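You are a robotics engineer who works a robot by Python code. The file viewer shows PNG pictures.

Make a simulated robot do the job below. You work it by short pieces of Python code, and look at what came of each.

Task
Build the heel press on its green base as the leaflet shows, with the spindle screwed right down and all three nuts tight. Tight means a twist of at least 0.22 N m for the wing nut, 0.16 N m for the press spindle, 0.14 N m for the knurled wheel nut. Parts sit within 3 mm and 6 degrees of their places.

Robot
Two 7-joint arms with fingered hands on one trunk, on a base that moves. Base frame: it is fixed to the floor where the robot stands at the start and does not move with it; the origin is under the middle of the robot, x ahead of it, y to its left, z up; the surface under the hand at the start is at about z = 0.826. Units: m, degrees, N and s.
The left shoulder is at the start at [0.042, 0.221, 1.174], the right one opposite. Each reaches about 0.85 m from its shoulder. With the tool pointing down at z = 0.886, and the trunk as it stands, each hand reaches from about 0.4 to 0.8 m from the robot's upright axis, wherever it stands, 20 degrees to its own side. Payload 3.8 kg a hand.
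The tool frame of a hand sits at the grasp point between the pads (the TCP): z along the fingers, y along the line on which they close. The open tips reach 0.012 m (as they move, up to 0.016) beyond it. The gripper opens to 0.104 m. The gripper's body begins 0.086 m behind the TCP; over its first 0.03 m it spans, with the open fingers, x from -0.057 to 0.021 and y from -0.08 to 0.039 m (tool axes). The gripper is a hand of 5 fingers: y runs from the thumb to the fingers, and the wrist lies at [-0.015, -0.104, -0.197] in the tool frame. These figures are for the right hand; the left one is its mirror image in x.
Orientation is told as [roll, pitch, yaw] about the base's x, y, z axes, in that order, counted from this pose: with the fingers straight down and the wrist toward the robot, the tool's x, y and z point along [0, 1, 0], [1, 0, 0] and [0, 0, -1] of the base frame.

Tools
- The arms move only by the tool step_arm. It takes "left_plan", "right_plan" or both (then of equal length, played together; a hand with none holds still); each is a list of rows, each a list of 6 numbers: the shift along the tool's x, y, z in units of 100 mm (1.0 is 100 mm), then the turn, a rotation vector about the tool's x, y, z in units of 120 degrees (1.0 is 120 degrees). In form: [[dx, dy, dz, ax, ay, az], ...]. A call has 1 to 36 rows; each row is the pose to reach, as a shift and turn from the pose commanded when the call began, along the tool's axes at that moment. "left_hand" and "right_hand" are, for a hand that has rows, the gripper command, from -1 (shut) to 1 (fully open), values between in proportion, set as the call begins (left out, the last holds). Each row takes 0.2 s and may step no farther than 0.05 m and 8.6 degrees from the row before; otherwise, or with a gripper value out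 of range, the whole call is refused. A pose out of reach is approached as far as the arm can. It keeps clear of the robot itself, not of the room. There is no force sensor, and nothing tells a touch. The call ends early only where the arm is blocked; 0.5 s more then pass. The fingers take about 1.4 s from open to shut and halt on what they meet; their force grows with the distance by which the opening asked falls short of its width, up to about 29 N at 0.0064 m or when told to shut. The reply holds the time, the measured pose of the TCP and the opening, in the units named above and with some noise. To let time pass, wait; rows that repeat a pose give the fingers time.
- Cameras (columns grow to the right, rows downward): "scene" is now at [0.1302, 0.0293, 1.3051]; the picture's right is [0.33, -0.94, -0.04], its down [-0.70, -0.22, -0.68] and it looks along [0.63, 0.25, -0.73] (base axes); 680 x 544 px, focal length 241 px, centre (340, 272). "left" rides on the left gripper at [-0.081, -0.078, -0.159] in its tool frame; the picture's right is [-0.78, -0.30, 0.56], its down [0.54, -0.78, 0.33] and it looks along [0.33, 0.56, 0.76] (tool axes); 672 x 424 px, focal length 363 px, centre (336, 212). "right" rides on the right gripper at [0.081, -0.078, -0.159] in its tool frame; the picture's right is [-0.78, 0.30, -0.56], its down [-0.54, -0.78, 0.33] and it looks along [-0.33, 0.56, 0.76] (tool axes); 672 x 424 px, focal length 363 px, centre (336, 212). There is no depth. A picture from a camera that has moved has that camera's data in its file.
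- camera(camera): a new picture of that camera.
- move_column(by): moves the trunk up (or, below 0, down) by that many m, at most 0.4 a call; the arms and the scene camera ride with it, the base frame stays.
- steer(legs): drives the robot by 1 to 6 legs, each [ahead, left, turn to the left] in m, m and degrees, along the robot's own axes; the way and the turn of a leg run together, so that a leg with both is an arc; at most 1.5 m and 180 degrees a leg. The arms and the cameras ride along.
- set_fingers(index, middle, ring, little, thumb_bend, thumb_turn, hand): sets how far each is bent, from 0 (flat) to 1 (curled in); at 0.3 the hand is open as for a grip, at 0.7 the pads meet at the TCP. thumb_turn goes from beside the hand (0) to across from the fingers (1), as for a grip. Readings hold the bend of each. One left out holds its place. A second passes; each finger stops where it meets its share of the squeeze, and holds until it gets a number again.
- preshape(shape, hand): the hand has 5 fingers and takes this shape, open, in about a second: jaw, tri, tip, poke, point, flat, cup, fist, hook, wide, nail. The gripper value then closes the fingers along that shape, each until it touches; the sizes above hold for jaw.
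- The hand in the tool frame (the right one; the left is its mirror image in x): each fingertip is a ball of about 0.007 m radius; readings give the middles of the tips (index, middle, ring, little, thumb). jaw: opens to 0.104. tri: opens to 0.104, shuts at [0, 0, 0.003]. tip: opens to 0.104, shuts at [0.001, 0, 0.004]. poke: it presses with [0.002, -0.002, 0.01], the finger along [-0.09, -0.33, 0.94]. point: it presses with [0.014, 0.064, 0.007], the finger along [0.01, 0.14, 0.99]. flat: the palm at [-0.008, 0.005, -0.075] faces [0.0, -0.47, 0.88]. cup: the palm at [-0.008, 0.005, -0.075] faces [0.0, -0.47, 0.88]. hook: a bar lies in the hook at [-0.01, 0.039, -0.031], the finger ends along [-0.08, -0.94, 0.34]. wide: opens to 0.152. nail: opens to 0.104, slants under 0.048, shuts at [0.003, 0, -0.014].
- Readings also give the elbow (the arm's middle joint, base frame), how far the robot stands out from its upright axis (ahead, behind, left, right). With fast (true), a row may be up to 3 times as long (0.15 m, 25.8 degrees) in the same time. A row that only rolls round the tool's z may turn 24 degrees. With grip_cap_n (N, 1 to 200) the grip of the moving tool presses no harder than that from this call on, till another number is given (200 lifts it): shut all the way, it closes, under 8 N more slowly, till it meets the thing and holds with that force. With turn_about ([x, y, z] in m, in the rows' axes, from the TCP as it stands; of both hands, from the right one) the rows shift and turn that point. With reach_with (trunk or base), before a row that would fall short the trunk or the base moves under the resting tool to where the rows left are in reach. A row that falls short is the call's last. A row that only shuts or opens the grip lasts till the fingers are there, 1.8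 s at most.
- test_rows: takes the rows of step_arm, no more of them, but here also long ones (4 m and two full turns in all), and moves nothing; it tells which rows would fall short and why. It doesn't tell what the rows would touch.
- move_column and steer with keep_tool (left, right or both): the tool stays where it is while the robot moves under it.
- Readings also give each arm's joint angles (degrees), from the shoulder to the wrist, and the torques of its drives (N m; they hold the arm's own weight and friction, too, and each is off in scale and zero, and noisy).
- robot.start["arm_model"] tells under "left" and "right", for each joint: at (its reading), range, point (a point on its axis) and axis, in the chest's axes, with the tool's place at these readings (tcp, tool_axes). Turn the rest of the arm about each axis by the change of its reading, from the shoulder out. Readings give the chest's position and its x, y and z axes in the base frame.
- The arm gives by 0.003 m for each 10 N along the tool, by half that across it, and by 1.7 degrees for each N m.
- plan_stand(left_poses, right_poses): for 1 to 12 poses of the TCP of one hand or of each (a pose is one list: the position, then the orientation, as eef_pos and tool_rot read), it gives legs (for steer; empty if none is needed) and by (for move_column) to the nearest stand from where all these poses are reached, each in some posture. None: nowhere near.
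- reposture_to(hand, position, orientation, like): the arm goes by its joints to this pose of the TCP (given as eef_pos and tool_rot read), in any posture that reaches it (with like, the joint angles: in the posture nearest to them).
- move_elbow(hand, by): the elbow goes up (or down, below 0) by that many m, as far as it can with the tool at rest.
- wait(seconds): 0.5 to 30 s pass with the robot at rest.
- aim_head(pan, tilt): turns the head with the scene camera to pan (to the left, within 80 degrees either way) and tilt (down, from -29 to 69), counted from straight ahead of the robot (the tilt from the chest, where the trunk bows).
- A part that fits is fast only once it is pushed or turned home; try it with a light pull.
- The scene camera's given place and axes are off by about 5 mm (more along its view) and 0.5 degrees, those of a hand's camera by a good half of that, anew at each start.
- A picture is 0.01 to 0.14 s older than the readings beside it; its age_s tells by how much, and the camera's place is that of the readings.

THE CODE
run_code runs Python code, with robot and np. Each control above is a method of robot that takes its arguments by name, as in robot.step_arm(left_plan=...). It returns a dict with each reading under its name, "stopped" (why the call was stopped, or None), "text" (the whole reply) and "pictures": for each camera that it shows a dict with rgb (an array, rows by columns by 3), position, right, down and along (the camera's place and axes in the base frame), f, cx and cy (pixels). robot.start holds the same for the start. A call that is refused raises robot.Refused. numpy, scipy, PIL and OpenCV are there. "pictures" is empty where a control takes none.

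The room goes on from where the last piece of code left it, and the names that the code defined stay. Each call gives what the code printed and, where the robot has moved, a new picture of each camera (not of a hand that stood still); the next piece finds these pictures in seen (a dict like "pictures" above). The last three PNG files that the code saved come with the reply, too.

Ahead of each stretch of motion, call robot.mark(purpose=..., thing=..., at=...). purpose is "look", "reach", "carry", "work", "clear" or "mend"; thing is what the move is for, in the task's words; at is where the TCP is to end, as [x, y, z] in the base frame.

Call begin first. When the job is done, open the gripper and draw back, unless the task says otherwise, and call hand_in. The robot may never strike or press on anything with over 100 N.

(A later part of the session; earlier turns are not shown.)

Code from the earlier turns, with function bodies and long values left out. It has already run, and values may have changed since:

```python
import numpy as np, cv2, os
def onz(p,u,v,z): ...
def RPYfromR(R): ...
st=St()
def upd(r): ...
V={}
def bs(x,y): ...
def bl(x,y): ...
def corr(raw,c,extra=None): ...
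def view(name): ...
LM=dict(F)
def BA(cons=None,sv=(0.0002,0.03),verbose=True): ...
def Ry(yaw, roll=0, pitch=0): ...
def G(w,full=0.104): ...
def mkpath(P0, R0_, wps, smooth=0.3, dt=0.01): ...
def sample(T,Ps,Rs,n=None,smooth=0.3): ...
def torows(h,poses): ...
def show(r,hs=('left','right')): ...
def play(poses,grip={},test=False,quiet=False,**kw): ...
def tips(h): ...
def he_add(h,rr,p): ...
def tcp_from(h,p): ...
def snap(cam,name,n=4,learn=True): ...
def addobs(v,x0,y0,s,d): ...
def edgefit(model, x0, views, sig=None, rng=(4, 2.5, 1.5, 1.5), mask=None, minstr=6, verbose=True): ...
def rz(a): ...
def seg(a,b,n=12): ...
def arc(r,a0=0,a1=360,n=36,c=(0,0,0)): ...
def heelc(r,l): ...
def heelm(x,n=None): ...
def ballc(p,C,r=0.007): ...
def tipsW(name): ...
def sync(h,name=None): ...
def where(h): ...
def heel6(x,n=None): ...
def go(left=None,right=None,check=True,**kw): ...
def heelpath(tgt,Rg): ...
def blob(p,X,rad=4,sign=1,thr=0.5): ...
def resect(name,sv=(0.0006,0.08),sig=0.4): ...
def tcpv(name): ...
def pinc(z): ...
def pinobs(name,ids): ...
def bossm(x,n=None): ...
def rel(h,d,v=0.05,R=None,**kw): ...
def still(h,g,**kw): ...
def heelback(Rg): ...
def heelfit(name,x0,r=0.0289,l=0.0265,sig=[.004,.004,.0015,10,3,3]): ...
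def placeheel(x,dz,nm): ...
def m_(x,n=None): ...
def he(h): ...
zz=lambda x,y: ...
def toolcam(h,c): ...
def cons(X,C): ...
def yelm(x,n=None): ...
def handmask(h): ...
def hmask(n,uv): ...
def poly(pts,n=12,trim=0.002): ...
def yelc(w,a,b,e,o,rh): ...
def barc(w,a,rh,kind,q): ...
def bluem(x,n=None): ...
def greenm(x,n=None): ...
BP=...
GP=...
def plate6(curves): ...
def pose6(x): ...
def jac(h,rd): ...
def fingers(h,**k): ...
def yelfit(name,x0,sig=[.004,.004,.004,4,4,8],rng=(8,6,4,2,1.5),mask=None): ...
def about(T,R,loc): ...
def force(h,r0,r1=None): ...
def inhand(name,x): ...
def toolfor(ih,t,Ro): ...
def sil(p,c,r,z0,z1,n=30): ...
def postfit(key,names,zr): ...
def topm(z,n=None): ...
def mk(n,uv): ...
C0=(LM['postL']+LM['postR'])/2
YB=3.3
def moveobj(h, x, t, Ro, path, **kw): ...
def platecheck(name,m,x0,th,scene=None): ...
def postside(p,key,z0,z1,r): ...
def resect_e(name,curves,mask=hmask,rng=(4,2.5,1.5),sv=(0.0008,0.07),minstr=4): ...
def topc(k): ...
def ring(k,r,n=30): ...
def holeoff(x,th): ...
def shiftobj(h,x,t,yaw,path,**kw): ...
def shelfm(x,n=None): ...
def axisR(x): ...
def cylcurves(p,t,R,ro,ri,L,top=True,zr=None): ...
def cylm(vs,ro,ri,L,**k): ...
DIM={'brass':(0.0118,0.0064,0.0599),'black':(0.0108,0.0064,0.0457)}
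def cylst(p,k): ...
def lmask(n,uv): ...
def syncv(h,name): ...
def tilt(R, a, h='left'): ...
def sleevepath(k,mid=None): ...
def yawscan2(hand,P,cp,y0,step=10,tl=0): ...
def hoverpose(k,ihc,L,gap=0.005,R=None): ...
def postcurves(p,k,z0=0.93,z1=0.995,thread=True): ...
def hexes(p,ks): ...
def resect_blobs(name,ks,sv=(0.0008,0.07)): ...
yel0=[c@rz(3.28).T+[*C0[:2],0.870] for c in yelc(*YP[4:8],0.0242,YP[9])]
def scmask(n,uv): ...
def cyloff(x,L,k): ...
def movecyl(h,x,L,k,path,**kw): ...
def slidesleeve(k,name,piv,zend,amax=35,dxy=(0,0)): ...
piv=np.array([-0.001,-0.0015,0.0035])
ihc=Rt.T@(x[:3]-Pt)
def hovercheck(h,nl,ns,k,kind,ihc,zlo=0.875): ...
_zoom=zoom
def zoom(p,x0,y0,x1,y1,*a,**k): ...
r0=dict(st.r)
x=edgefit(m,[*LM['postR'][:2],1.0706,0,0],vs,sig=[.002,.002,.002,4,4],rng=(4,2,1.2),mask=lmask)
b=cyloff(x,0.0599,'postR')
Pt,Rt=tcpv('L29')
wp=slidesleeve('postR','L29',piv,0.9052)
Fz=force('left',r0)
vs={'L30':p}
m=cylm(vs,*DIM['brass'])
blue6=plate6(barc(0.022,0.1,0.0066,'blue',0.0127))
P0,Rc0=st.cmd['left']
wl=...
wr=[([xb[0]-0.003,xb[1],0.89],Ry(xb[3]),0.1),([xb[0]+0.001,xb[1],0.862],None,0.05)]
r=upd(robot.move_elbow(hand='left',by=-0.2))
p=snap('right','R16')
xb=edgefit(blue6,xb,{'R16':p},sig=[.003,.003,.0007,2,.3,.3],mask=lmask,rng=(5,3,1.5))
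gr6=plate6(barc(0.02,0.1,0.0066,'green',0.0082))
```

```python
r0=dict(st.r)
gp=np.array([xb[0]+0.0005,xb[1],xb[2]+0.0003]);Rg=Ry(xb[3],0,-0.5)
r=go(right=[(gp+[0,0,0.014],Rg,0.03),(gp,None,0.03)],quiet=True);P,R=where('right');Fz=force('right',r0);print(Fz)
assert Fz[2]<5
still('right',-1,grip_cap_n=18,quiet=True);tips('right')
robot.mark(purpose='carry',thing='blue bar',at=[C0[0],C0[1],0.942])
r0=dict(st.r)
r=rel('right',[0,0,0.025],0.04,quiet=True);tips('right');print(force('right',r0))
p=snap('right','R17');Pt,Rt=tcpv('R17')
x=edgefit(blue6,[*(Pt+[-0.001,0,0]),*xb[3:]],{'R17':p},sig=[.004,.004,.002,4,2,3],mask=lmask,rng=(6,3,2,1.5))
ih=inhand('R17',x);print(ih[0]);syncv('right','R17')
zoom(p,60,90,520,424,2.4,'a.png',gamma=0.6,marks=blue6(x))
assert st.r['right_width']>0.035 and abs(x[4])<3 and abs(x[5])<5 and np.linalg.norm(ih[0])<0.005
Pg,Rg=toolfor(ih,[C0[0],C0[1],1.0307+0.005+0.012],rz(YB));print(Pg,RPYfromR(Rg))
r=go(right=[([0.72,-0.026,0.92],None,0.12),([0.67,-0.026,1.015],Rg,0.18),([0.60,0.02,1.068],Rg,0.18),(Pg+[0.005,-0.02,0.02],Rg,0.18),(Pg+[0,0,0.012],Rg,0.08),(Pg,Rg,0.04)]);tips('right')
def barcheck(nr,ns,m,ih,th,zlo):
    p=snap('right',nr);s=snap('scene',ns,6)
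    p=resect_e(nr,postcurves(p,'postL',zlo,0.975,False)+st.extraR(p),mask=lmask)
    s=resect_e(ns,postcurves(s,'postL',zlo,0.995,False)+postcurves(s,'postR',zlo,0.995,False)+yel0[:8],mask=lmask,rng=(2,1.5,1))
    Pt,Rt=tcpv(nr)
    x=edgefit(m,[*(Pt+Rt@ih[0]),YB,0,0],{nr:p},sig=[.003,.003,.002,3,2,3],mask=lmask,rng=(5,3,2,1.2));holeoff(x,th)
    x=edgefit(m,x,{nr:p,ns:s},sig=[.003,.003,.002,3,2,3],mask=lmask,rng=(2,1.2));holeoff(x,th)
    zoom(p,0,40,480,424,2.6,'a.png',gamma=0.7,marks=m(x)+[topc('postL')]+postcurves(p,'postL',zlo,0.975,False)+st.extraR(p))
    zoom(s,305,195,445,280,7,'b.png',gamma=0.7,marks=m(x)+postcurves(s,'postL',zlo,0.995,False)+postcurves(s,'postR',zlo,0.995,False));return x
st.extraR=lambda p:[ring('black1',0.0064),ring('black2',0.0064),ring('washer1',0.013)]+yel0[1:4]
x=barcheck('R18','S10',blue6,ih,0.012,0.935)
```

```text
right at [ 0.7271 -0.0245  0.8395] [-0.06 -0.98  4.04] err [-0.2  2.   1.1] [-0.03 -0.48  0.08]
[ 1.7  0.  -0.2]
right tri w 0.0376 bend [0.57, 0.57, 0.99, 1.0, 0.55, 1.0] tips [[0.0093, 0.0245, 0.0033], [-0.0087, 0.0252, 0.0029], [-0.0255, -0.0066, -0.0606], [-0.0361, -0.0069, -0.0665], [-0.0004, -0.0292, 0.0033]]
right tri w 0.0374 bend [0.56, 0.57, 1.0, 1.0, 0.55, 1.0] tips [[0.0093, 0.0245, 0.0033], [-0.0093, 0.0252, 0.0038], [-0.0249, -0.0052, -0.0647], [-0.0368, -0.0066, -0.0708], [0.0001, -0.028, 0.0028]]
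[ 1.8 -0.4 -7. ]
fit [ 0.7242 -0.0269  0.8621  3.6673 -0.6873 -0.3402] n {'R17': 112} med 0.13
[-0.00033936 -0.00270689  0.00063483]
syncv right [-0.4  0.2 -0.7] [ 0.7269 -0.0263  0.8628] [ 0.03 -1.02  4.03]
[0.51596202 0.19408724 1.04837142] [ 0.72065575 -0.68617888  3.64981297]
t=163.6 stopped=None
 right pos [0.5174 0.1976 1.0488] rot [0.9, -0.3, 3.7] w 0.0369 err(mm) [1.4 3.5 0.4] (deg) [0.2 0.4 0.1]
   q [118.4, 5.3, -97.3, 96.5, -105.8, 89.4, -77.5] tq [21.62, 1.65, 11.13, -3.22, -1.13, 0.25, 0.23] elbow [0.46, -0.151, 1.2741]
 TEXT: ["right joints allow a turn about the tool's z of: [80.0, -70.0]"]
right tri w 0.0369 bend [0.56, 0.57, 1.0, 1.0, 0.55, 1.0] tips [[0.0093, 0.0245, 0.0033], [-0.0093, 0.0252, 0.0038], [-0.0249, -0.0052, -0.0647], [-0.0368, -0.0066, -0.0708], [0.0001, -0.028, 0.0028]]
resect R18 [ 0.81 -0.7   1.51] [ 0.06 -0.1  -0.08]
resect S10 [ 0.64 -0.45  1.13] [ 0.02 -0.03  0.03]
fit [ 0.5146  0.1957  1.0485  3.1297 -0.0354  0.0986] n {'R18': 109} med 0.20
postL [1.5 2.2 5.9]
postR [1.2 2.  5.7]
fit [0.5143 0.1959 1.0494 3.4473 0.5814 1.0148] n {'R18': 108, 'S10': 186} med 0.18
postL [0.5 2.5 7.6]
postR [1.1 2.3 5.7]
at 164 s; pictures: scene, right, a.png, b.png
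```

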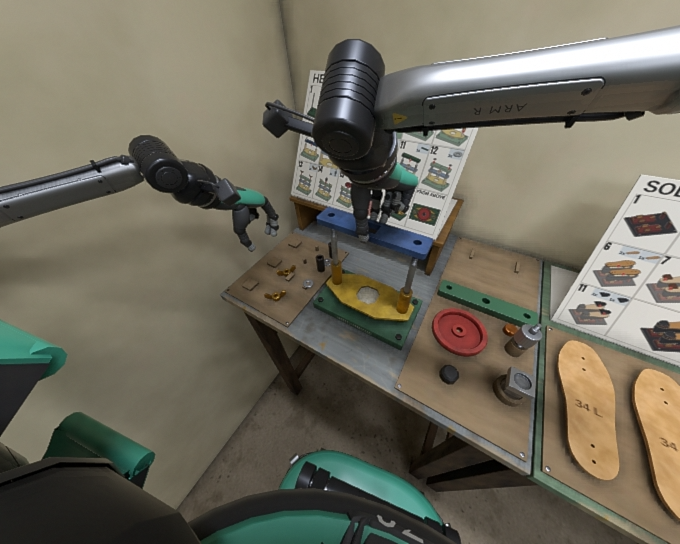

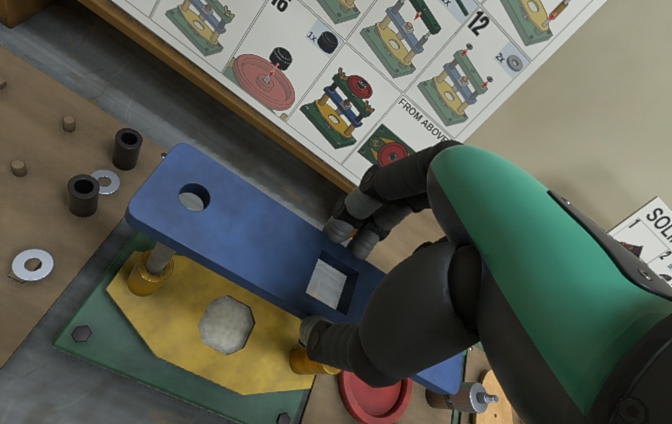

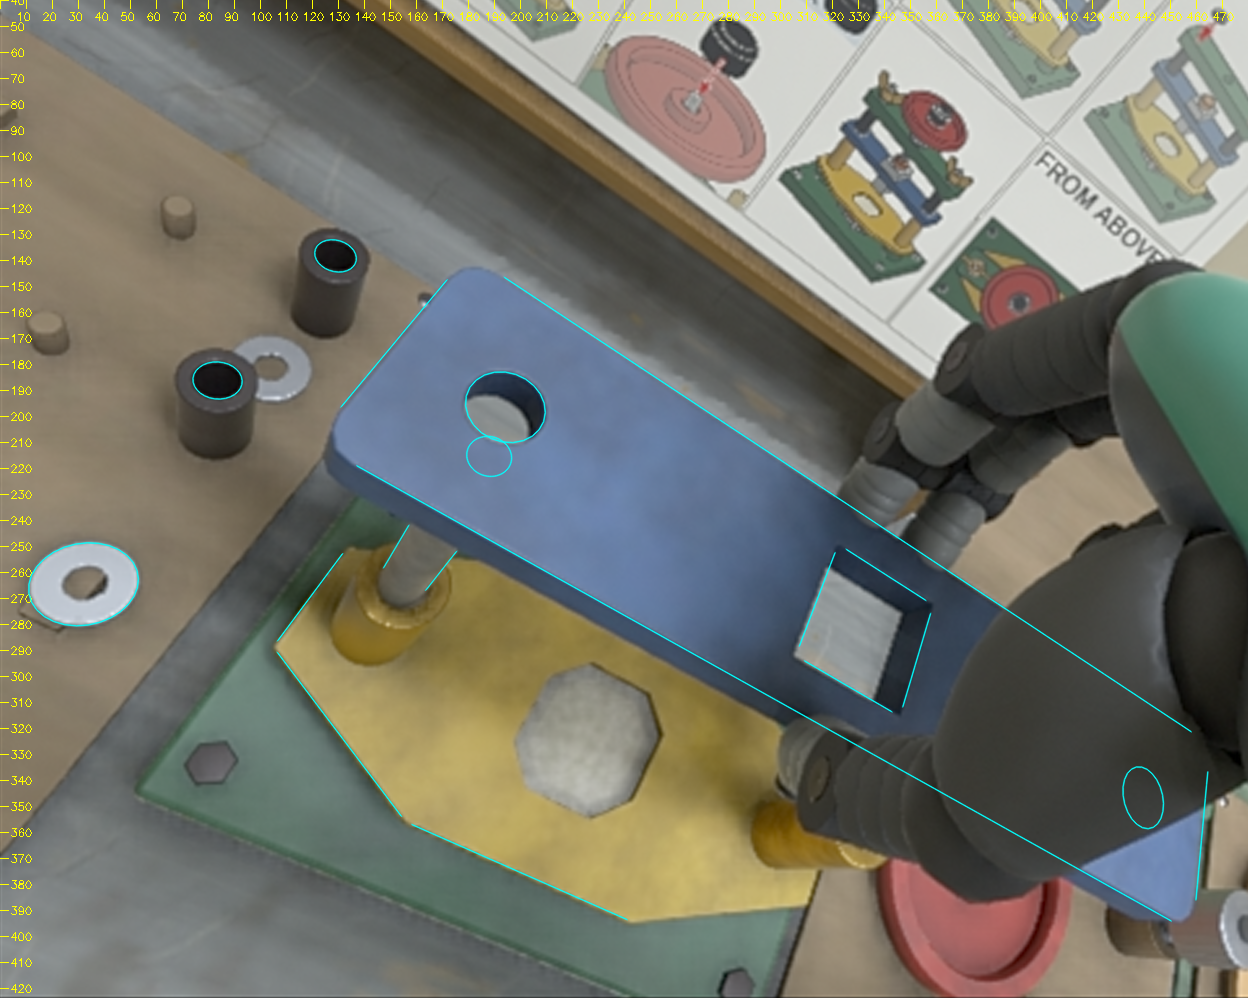

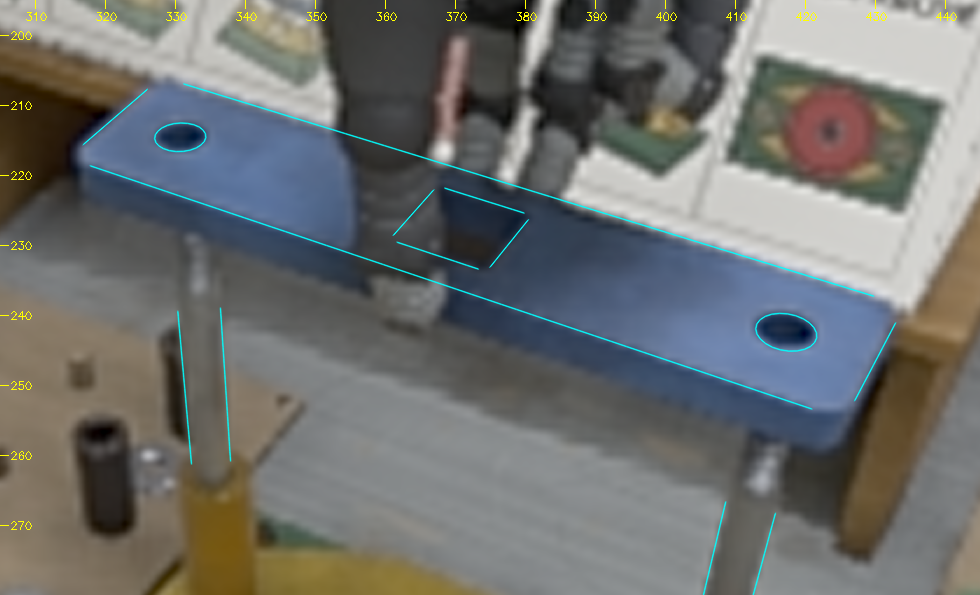

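```python
x=np.array([0.5144,0.1958,1.049,3.3,0.4,0.5]);r0=dict(st.r)
r=moveobj('right',x,C0,rz(3.28),[(1.046,0.012),(1.020,0.025)],quiet=True);Fz=force('right',r0);print(Fz);tips('right')
def onthread(name,m,z,th,zlo):
    p=snap('right',name)
    p=resect_e(name,[topc('postL')]+postcurves(p,'postL',zlo,0.965,False)+st.extraR(p),mask=lmask)
    x=edgefit(m,[*C0[:2],z,3.28,0,0],{name:p},sig=[.003,.003,.002,3,2,3],mask=lmask,rng=(4,2,1.2));holeoff(x,th)
    zoom(p,60,100,480,424,2.6,'a.png',gamma=0.7,marks=m(x)+[topc('postL')]);return x
x=onthread('R19',blue6,1.020,0.012,0.935)
```

```text
[ 2.9  1.5 -2.9]
right tri w 0.0363 bend [0.57, 0.57, 1.0, 1.0, 0.55, 1.0] tips [[0.0075, 0.0241, 0.0034], [-0.0076, 0.0246, 0.0045], [-0.0249, -0.0052, -0.0647], [-0.0368, -0.0066, -0.0708], [-0.0008, -0.0279, 0.0033]]
resect R19 [-0.45  0.44  0.93] [ 0.08  0.07 -0.04]
fit [ 0.5131  0.193   1.0185  3.9762 -0.3738 -0.1573] n {'R19': 103} med 0.23
postL [ -1.2  -0.7 -24.6]
postR [  0.9  -0.7 -23.8]
at 166 s; pictures: scene, right, a.png
```

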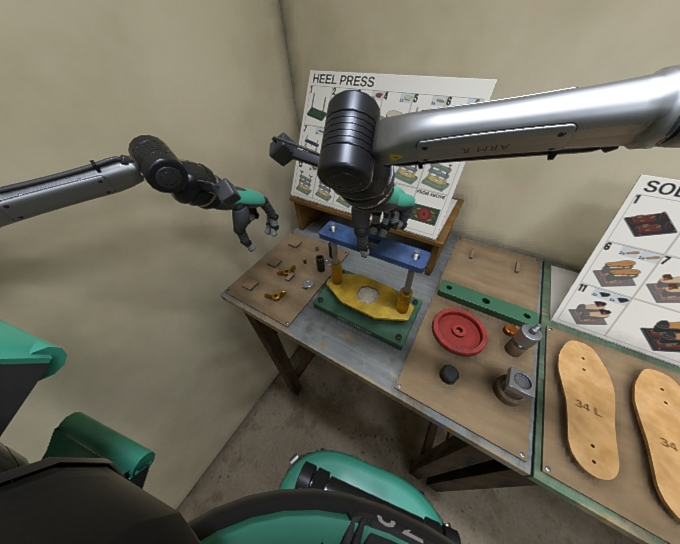

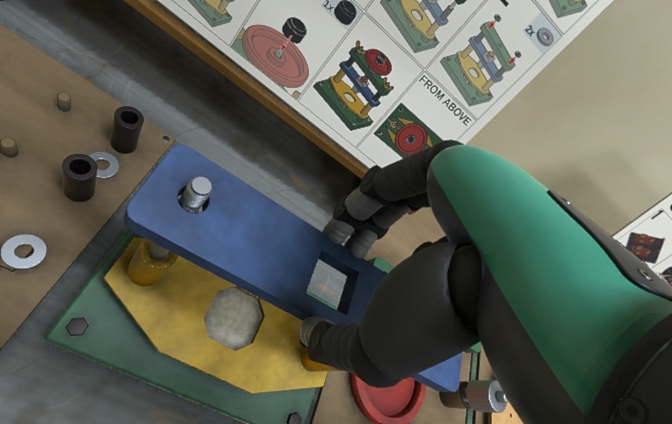

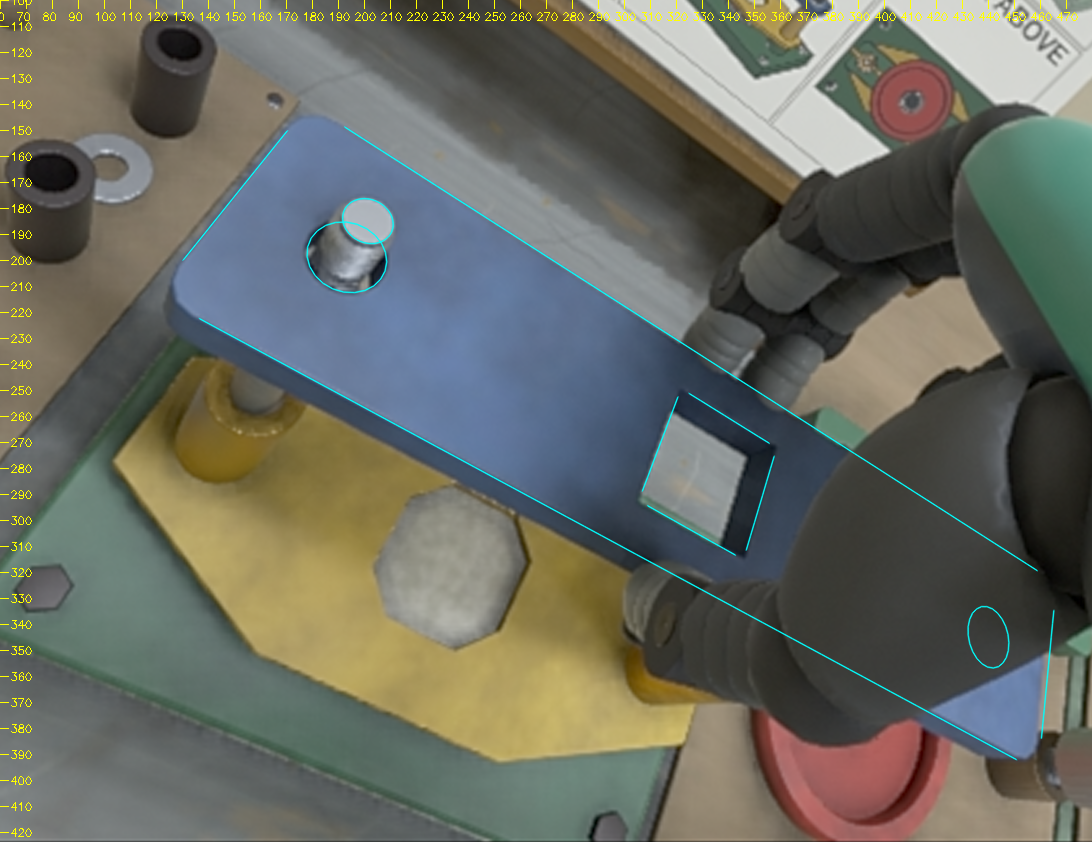

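```python
def slidebar(x,m,zmid,zseat,n1,n2):
    r0=dict(st.r)
    r=shiftobj('right',x,C0,3.28,[(x[2]-0.002,0.008),(zmid,0.025)],quiet=True);Fz=force('right',r0);print(Fz);tips('right')
    p=snap('right',n1)
    x=edgefit(m,[*C0[:2],zmid,3.28,0,0],{n1:p},sig=[.003,.003,.002,3,2,3],mask=lmask,rng=(5,3,2,1.2));print(inhand(n1,x)[0])
    if Fz[2]<6 and abs(x[4])<2 and abs(x[2]-zmid)<0.003:
        d=x[2]-zseat+0.0008;P0=st.cmd['right'][0]
        r=go(right=[(P0-[0,0,d-0.007],None,0.05),(P0-[0,0,d],None,0.02)]);print(force('right',r0));tips('right')
        p=snap('right',n2)
        x=edgefit(m,[*C0[:2],zseat,3.28,0,0],{n2:p},sig=[.003,.003,.002,3,2,3],mask=lmask,rng=(5,3,2,1.2));print(inhand(n2,x)[0])
    zoom(p,60,60,520,424,2.4,'a.png',gamma=0.7,marks=m(x));return x
x=slidebar(x,blue6,0.990,0.942,'R20','R21')
```

```text
[-1.   0.3  0. ]
right tri w 0.0353 bend [0.56, 0.56, 1.0, 1.0, 0.55, 1.0] tips [[0.0085, 0.0249, 0.0045], [-0.0076, 0.0246, 0.0045], [-0.0249, -0.0052, -0.0647], [-0.0368, -0.0066, -0.0708], [-0.0002, -0.0291, 0.0029]]
fit [ 0.5126  0.1938  0.9893  3.1523  0.3818 -0.3263] n {'R20': 109} med 0.27
[-0.00038203 -0.00261113  0.00152955]
t=170.3 stopped=None
 right pos [0.5164 0.1963 0.9428] rot [0.3, -0.8, 2.9] w 0.0355 err(mm) [ 1.4  3.9 -0. ] (deg) [-0.   0.4 -0. ]
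   q [110.5, 2.7, -106.8, 98.2, -115.0, 84.0, -68.6] tq [22.38, 1.32, 11.22, -2.18, -1.04, 0.44, 0.23] elbow [0.4688, -0.1351, 1.2323]
 TEXT: ["right joints allow a turn about the tool's z of: [80.0, -80.0]"]
[-1.2 -0.4  0.9]
right tri w 0.0355 bend [0.56, 0.56, 1.0, 1.0, 0.55, 1.0] tips [[0.0085, 0.0249, 0.0045], [-0.0076, 0.0246, 0.0045], [-0.0249, -0.0052, -0.0647], [-0.0368, -0.0066, -0.0708], [0.0003, -0.0285, 0.0027]]
fit [0.5132 0.1948 0.9436 2.7481 0.4308 0.6998] n {'R21': 94} med 0.19
[ 0.00022288 -0.00285213  0.00063905]
at 170 s; pictures: scene, right, a.png
```

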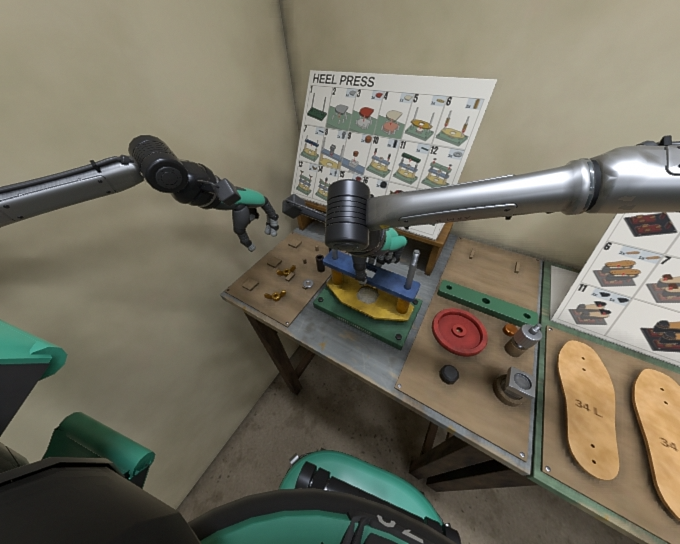

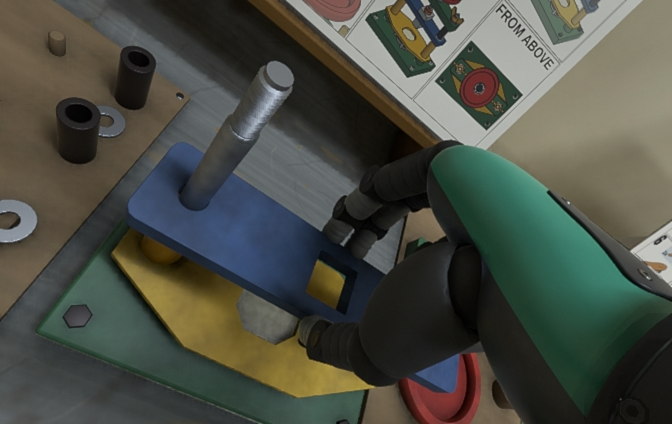

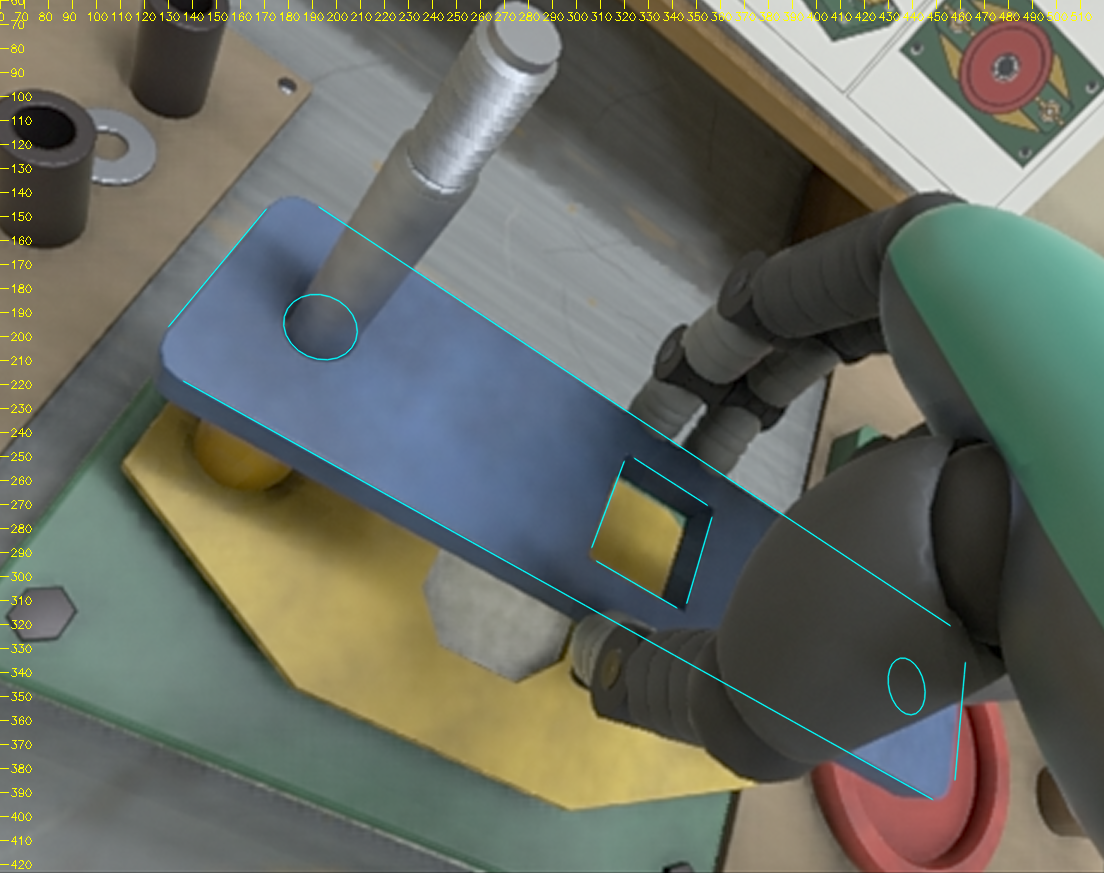

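```python
robot.mark(purpose='clear',thing='blue bar',at=[0.516,0.196,1.07])
still('right',G(0.058),quiet=True);tips('right')
p=snap('right','R22');p=resect_e('R22',[topc('postL')]+postcurves(p,'postL',0.95,0.995,False)+st.extraR(p),mask=lmask)
BLUE=edgefit(blue6,[*C0[:2],0.942,3.28,0,0],{'R22':p},sig=[.003,.003,.002,3,2,3],mask=lmask,rng=(4,2,1.2));syncv('right','R22')
q=view('L30');q=resect_e('L30',[topc('postR')]+postcurves(q,'postR',0.94,0.995,False)+gr6([*GP[:2],0.8468,GP[3],0,0])[1:],mask=lmask,sv=(0.0015,0.1),rng=(10,6,3,1.5))
for k in ['ram','copper','spinTop','spinCol','wheel','knurl','grM']: print(k,np.round(LM[k],4))
zoom(q,490,90,672,424,3.6,'a.png',gamma=0.7,marks=[LM[k] for k in ['ram','copper','spinTop','spinCol','wheel','knurl','grM']])
s=view('S10');zoom(s,425,305,555,420,9,'b.png',gamma=0.7,marks=[LM[k] for k in ['ram','copper','spinTop','spinCol','wheel','knurl']])
```

```text
right tri w 0.0587 bend [0.48, 0.47, 0.96, 0.97, 0.47, 1.0] tips [[0.0094, 0.0364, 0.0035], [-0.0078, 0.0376, 0.0035], [-0.0248, -0.0081, -0.0571], [-0.036, -0.008, -0.0632], [0.0, -0.0382, 0.0031]]
resect R22 [ 0.17 -0.16  1.51] [ 0.12  0.08 -0.02]
fit [0.5128 0.1941 0.9406 3.3786 0.0234 0.6213] n {'R22': 113} med 0.21
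syncv right [0.6 1.6 1.8] [0.5156 0.194  0.9446] [ 0.28 -1.    2.96]
resect L30 [ 0.56 -0.56 -1.55] [0.04 0.07 0.04]
ram [ 0.4836 -0.1066  0.8857]
copper [ 0.6132 -0.0872  0.8433]
spinTop [ 0.5752 -0.1024  0.9215]
spinCol [ 0.5749 -0.1027  0.8997]
wheel [ 0.5556 -0.002   0.8402]
knurl [ 0.4591 -0.0127  0.8377]
grM [ 0.654  -0.0287  0.848 ]
at 172 s; pictures: scene, right, a.png, b.png
```

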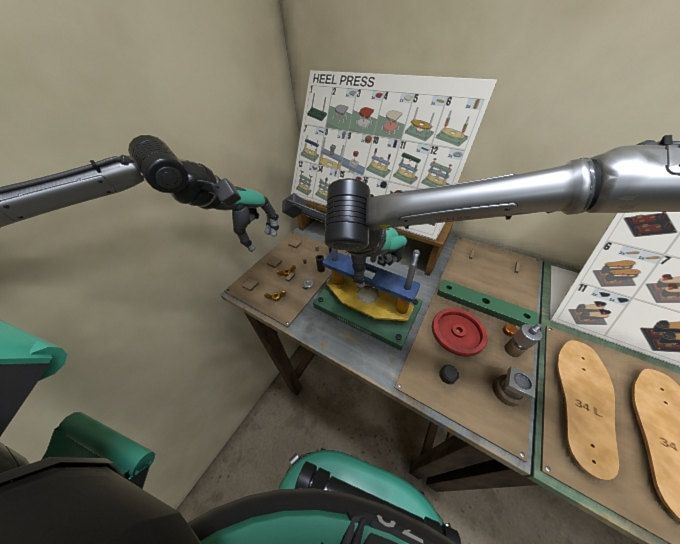

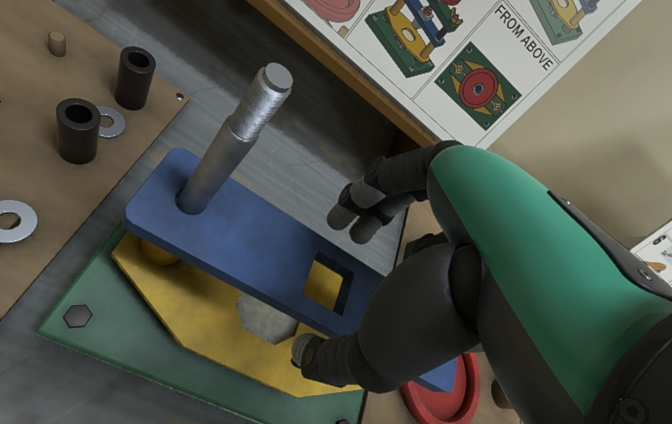

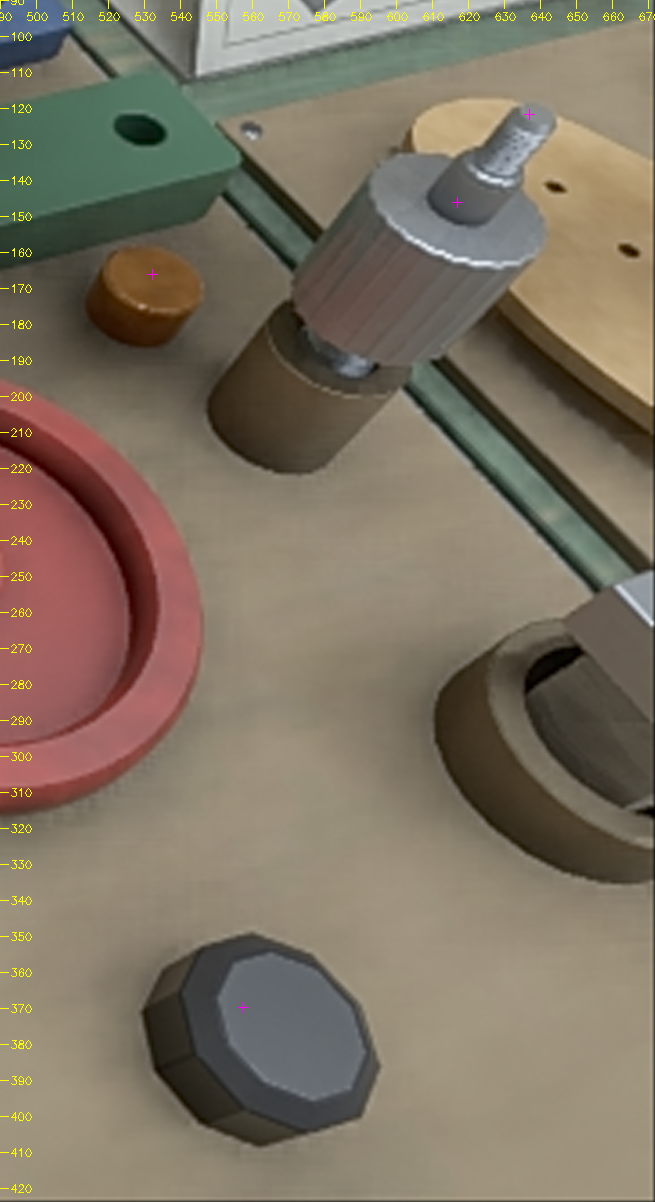

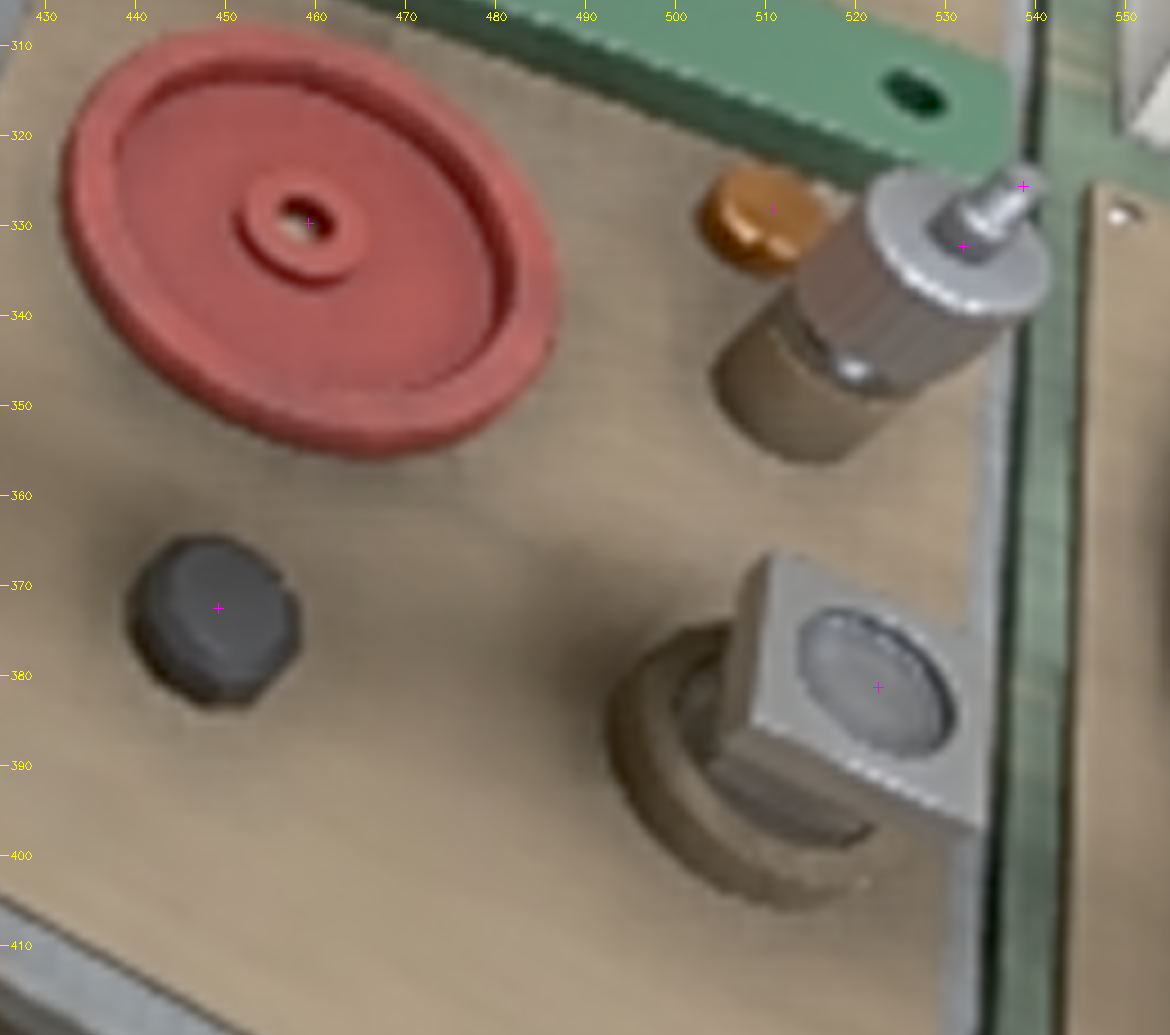

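```python
cs=np.array([onz(s,425+a/9,305+b/9,0.886) for a,b in [(780,549),(987,640),(979,830),(748,722)]]);print(np.round(cs,4),np.linalg.norm(np.diff(cs,axis=0),axis=1))
def ramtop(a,rr): return poly([(a,a),(-a,a),(-a,-a),(a,-a)],12)+[arc(rr,n=30)]
RP=edgefit(lambda x,n:[c@rz(x[3]).T+x[:3] for c in ramtop(x[4],x[5])],[*LM['ram'],3.4,0.017,0.0115],{n:view(n) for n in ['As','Bs','S10']},sig=[.003,.003,.003,5,.002,.002],rng=(1.5,1))
P0=st.cmd['right'][0]
for yaw in [RP[3],RP[3]+90,RP[3]-90]:
    print(yaw)
    Rg=Ry(yaw);Rm=Ry((yaw+3)/2)
    w=[(P0+[0,0,0.12],None,0.24),([0.52,0.05,1.06],Rm,0.24,42),([0.49,-0.09,0.97],Rg,0.24,42),([*RP[:2],0.878],Rg,0.24),([*RP[:2],0.94],Rg,0.24)]
    try: go(right=w,test=True,smooth=0.2)
    except Exception as e: print(e)
```

```text
[[ 0.5006 -0.0883  0.886 ]
 [ 0.5027 -0.121   0.886 ]
 [ 0.4669 -0.1237  0.886 ]
 [ 0.4646 -0.0889  0.886 ]] [0.03285106 0.03595323 0.03487004]
fit [ 0.4874 -0.1085  0.8796  3.1527  0.018   0.013 ] n {'As': 78, 'Bs': 78, 'S10': 76} med 0.20
3.1527094410716563
right hand would fall short: row 10, 11, 12, 13, 14 (row 10: joint 4 at its end (1 is at the shoulder); short by 0.041 m and 0.0 degrees; the last pose is in reach with the trunk moved by 0.1 m; with reach_with the robot looks for a place from which the rows are in reach)
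right fingertips at the last pose, as now bent (base frame): [[0.521, -0.096, 0.934], [0.523, -0.113, 0.934], [0.48, -0.133, 0.995], [0.48, -0.144, 1.001], [0.448, -0.109, 0.935]]
93.15270944107165
right hand would fall short: row 12, 13, 14, 15, 16, 17, 18 (row 12: joint 7 at its end (1 is at the shoulder); short by 0.011 m and 3.0 degrees; another posture of the arm reaches the last pose; with reach_with the robot looks for a place from which the rows are in reach)
right fingertips at the last pose, as now bent (base frame): [[0.475, -0.072, 0.934], [0.492, -0.07, 0.934], [0.511, -0.113, 0.995], [0.522, -0.113, 1.001], [0.488, -0.145, 0.935]]
-86.84729055892835
every row is in reach
right fingertips at the last pose, as now bent (base frame): [[0.497, -0.143, 0.934], [0.48, -0.145, 0.934], [0.461, -0.102, 0.995], [0.45, -0.101, 1.001], [0.484, -0.069, 0.935]]
at 172 s; pictures: scene
```

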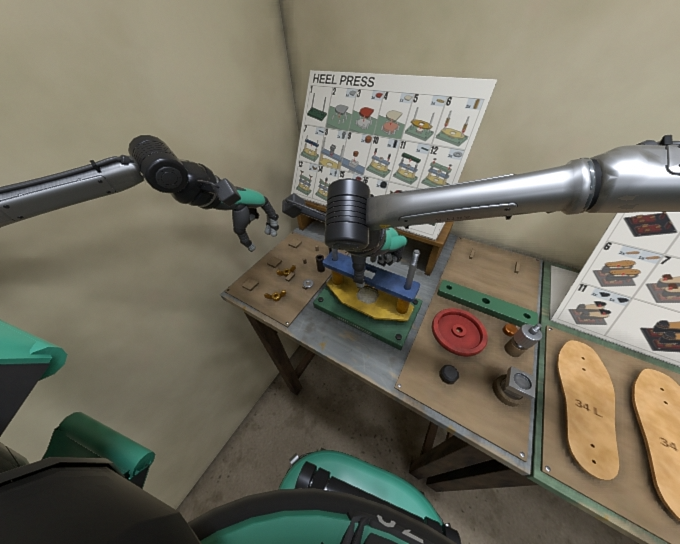

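```python
robot.mark(purpose='clear',thing='blue bar',at=[0.516,0.194,1.064])
r=upd(robot.move_column(by=0.12));print(r['text'])
sync('left');sync('right')
```

```text
t: 174.2
left_eef_pos: [0.4521, 0.4318, 1.0878]
left_tool_rot: [0.0, 0.1, 3.5]
left_width: 0.0424
left_shape: tri
left_bend: [0.52, 0.53, 0.95, 0.97, 0.54, 1.0]
left_fingertips: [[-0.0088, 0.029, 0.0039], [0.0091, 0.0294, 0.0036], [0.0251, -0.0074, -0.0559], [0.0369, -0.0081, -0.0619], [-0.0002, -0.0296, 0.003]]
left_joint angles: [67.6, 87.6, -67.2, 116.4, 76.0, -54.7, 21.4]
left_joint torques: [9.09, 3.92, 9.53, 0.11, -0.21, 0.74, 0.04]
left_elbow: [0.0199, 0.4866, 1.2878]
right_eef_pos: [0.5146, 0.1961, 1.062]
right_tool_rot: [0.2, -0.7, 2.9]
right_width: 0.0587
right_shape: tri
right_bend: [0.48, 0.47, 0.95, 0.96, 0.47, 1.0]
right_fingertips: [[0.0094, 0.0364, 0.0035], [-0.0078, 0.0376, 0.0035], [-0.0249, -0.0072, -0.056], [-0.0354, -0.0083, -0.062], [0.0, -0.0382, 0.0031]]
right_joint angles: [106.3, 1.3, -109.7, 92.8, -113.3, 79.5, -71.4]
right_joint torques: [22.05, 1.71, 10.14, -2.09, -0.63, 0.53, 0.14]
right_elbow: [0.4423, -0.1346, 1.3611]
trunk travel left (down, up): [-0.366, 0.091]
robot x, y, heading: [0.0967, -0.0199, 14.9]
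stands out: [0.525, 0.392, 0.577, 0.317]
chest position: [0.0748, -0.0273, 1.2947]
chest axes: [[0.9666, 0.2551, -0.0235], [-0.2552, 0.9669, -0.0002], [0.0227, 0.0062, 0.9997]]
head pan, tilt: [19.5, 40.9]
sync left [-1.600e+00 -1.000e-01  1.175e+02] [0.11 0.1  0.23]
sync right [ -1.3   1.3 118.5] [-0.02  0.09 -0.23]
at 174 s; pictures: scene, right, left
```

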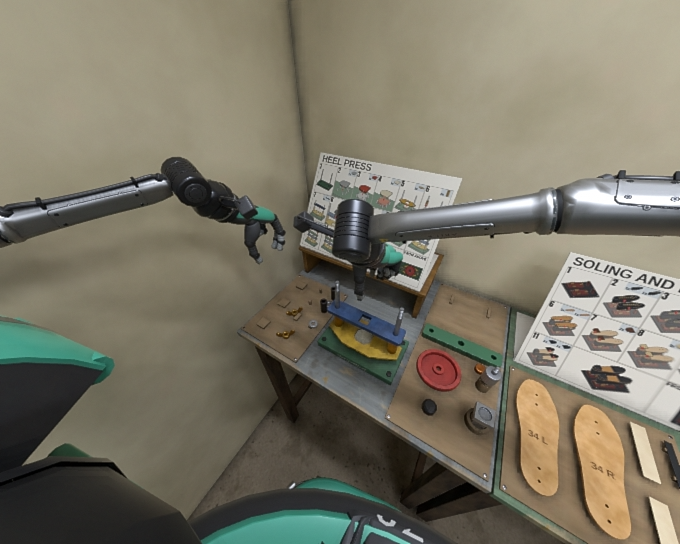

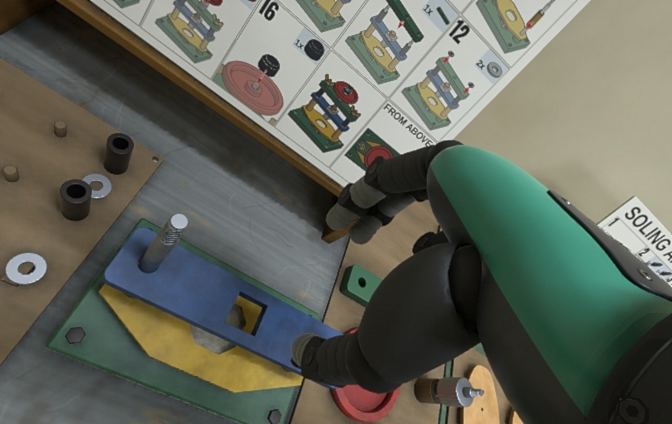

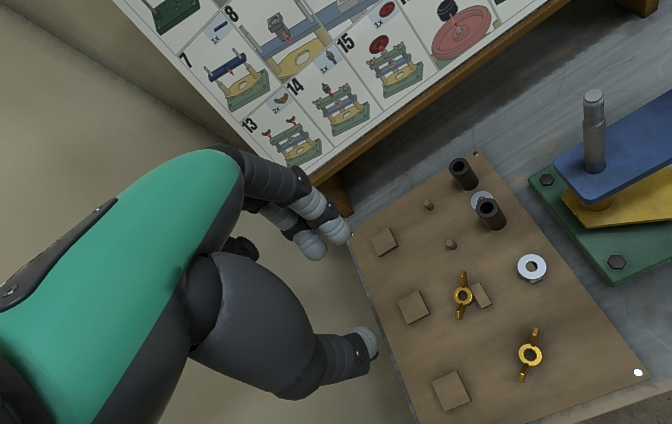

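```python
robot.mark(purpose='reach',thing='ram',at=[0.485,-0.1075,0.88])
Rg=Ry(3.2)
r=go(right=[([0.515,0.06,1.06],Rg,0.22),([0.50,-0.07,0.985],Rg,0.22),([0.486,-0.1075,0.935],Rg,0.15),([0.485,-0.1075,0.908],Rg,0.07)],gr=G(0.054));tips('right')
p=snap('right','R23');sync('right','R23');s=snap('scene','S11',6)
zoom(p,180,160,460,424,3.8,'a.png',gamma=0.7,marks=[c@rz(3.2).T+[0.4845,-0.107,0.884] for c in ramtop(0.0178,0.013)]+[LM[k] for k in ['wheel','knurl','spinTop']])
```

```text
t=177.2 stopped=None
 right pos [ 0.4856 -0.1082  0.9066] rot [0.1, -0.3, 3.4] w 0.0535 err(mm) [ 0.6 -0.7 -1.4] (deg) [ 0.1 -0.3  0.2]
   q [88.2, 58.5, -127.8, 133.3, -161.0, 71.4, -69.6] tq [15.27, 0.59, 7.84, 3.5, -0.76, 0.57, 0.26] elbow [0.3958, -0.4153, 1.2677]
 TEXT: ["right joints allow a turn about the tool's z of: [290.0, -60.0]"]
right tri w 0.0535 bend [0.49, 0.49, 0.95, 0.96, 0.5, 1.0] tips [[0.0084, 0.0346, 0.0039], [-0.008, 0.034, 0.0036], [-0.0249, -0.0072, -0.0545], [-0.0354, -0.0083, -0.062], [-0.0004, -0.0351, 0.003]]
sync right [ 0.8 -0.4  0.3] [ 0.06 -0.15  0.14]
at 177 s; pictures: scene, right, a.png
```

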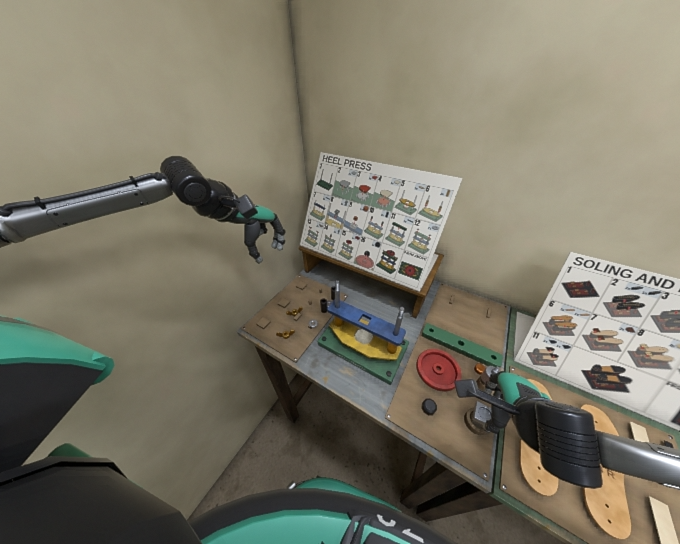

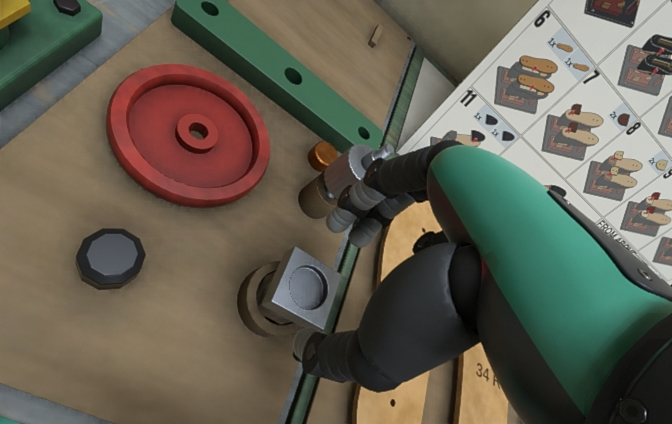

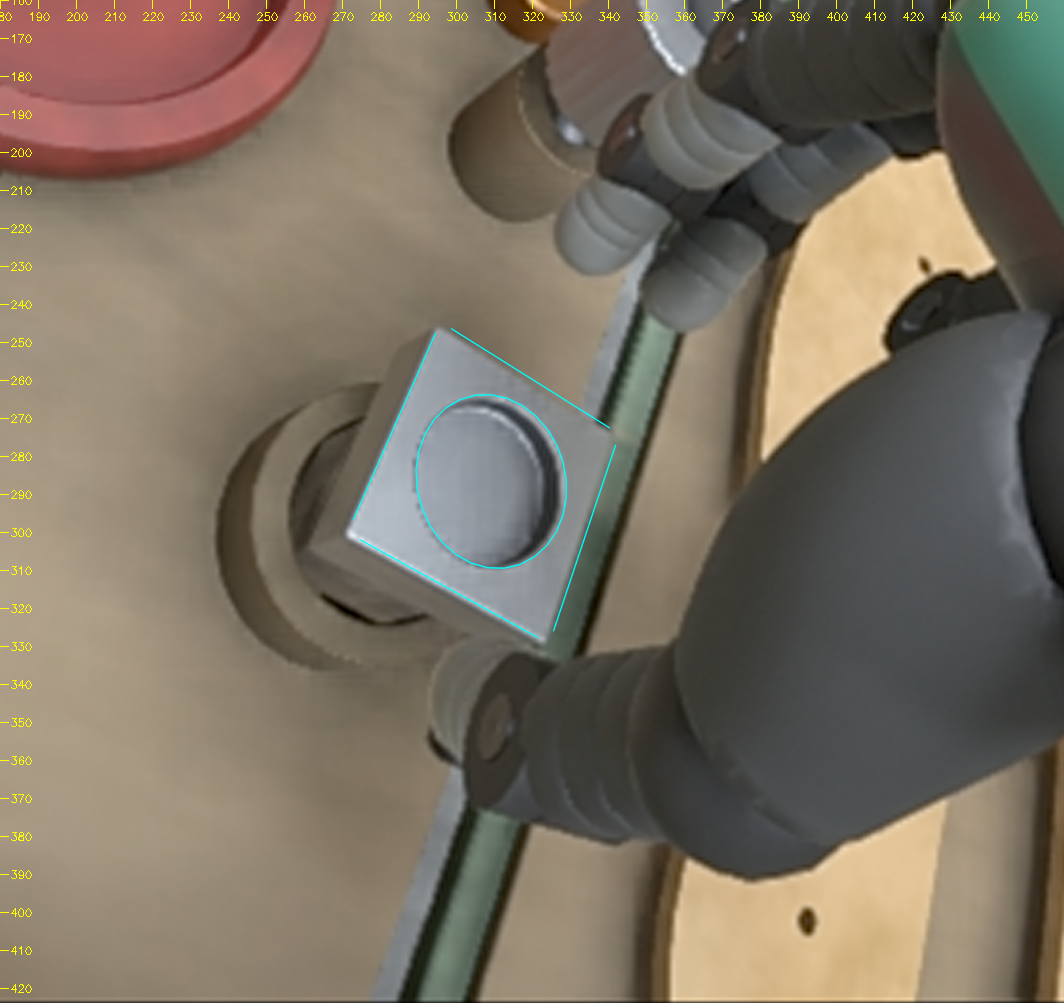

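```python
GP=edgefit(greenm,GP,{n:view(n) for n in ['Ar','L30','Bs','L28','L25']},sig=[.003,.003,.003,3]+[.001]*4,mask=lambda n,uv:np.ones(len(uv),bool),rng=(2,1.5,1))
gr6=plate6(barc(*GP[4:7],'green',GP[7]))
def wheelm(x,n=None): return [arc(x[3],c=x[:3],n=60),arc(x[4],c=[x[0],x[1],x[5]],n=30),arc(x[6],c=[x[0],x[1],x[5]],n=30)]
WP=edgefit(wheelm,[*LM['wheel'][:2],0.842,0.043,0.0062,0.840,0.0135],{n:view(n) for n in ['Ar','L30','Bs','L28']},sig=[.003,.003,.003,.003,.002,.003,.002],rng=(2.5,1.5,1))
p=resect_e('R23',gr6([*GP[:4],0,0])+wheelm(WP),mask=lmask)
V['S11']['d']=np.zeros(6)
RP=edgefit(lambda x,n:[c@rz(x[3]).T+x[:3] for c in ramtop(x[4],x[5])],[0.484,-0.107,0.884,3.2,0.0178,0.0128],{n:view(n) for n in ['R23','As','Bs','S10']},sig=[.003,.003,.003,5,.002,.002],rng=(2.5,1.5,1))
def ramall(x,hh,sw,L):
    a=x[4];c=[c for c in ramtop(a,x[5])]+[q+[0,0,-hh] for q in poly([(a,a),(-a,a),(-a,-a),(a,-a)])]+[q+[0,0,-L] for q in poly([(sw,sw),(-sw,sw),(-sw,-sw),(sw,-sw)])]+[seg([i*sw,j*sw,-hh],[i*sw,j*sw,-L]) for i in(1,-1) for j in (1,-1)]
    return [q@rz(x[3]).T+x[:3] for q in c]
zoom(p,220,220,380,360,6,'a.png',gamma=0.7,marks=ramall(RP,0.018,0.012,RP[2]-0.8265))
zoom(p,60,0,400,300,3,'b.png',gamma=0.7,marks=wheelm(WP)+gr6([*GP[:4],0,0]))
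```

```text
fit [ 0.655  -0.0293  0.8463  3.4516  0.0198  0.1009  0.0064  0.0083] n {'Ar': 192, 'L30': 157, 'Bs': 192, 'L28': 192, 'L25': 175} med 0.48
fit [ 0.5557 -0.002   0.8411  0.0438  0.0065  0.8392  0.0131] n {'Ar': 120, 'L30': 107, 'Bs': 120, 'L28': 113} med 0.25
resect R23 [-0.14 -0.1   0.08] [-0.02  0.13  0.02]
fit [ 0.4842 -0.1069  0.8837  3.3533  0.0176  0.0128] n {'R23': 77, 'As': 78, 'Bs': 78, 'S10': 75} med 0.25
at 177 s; pictures: a.png, b.png
```

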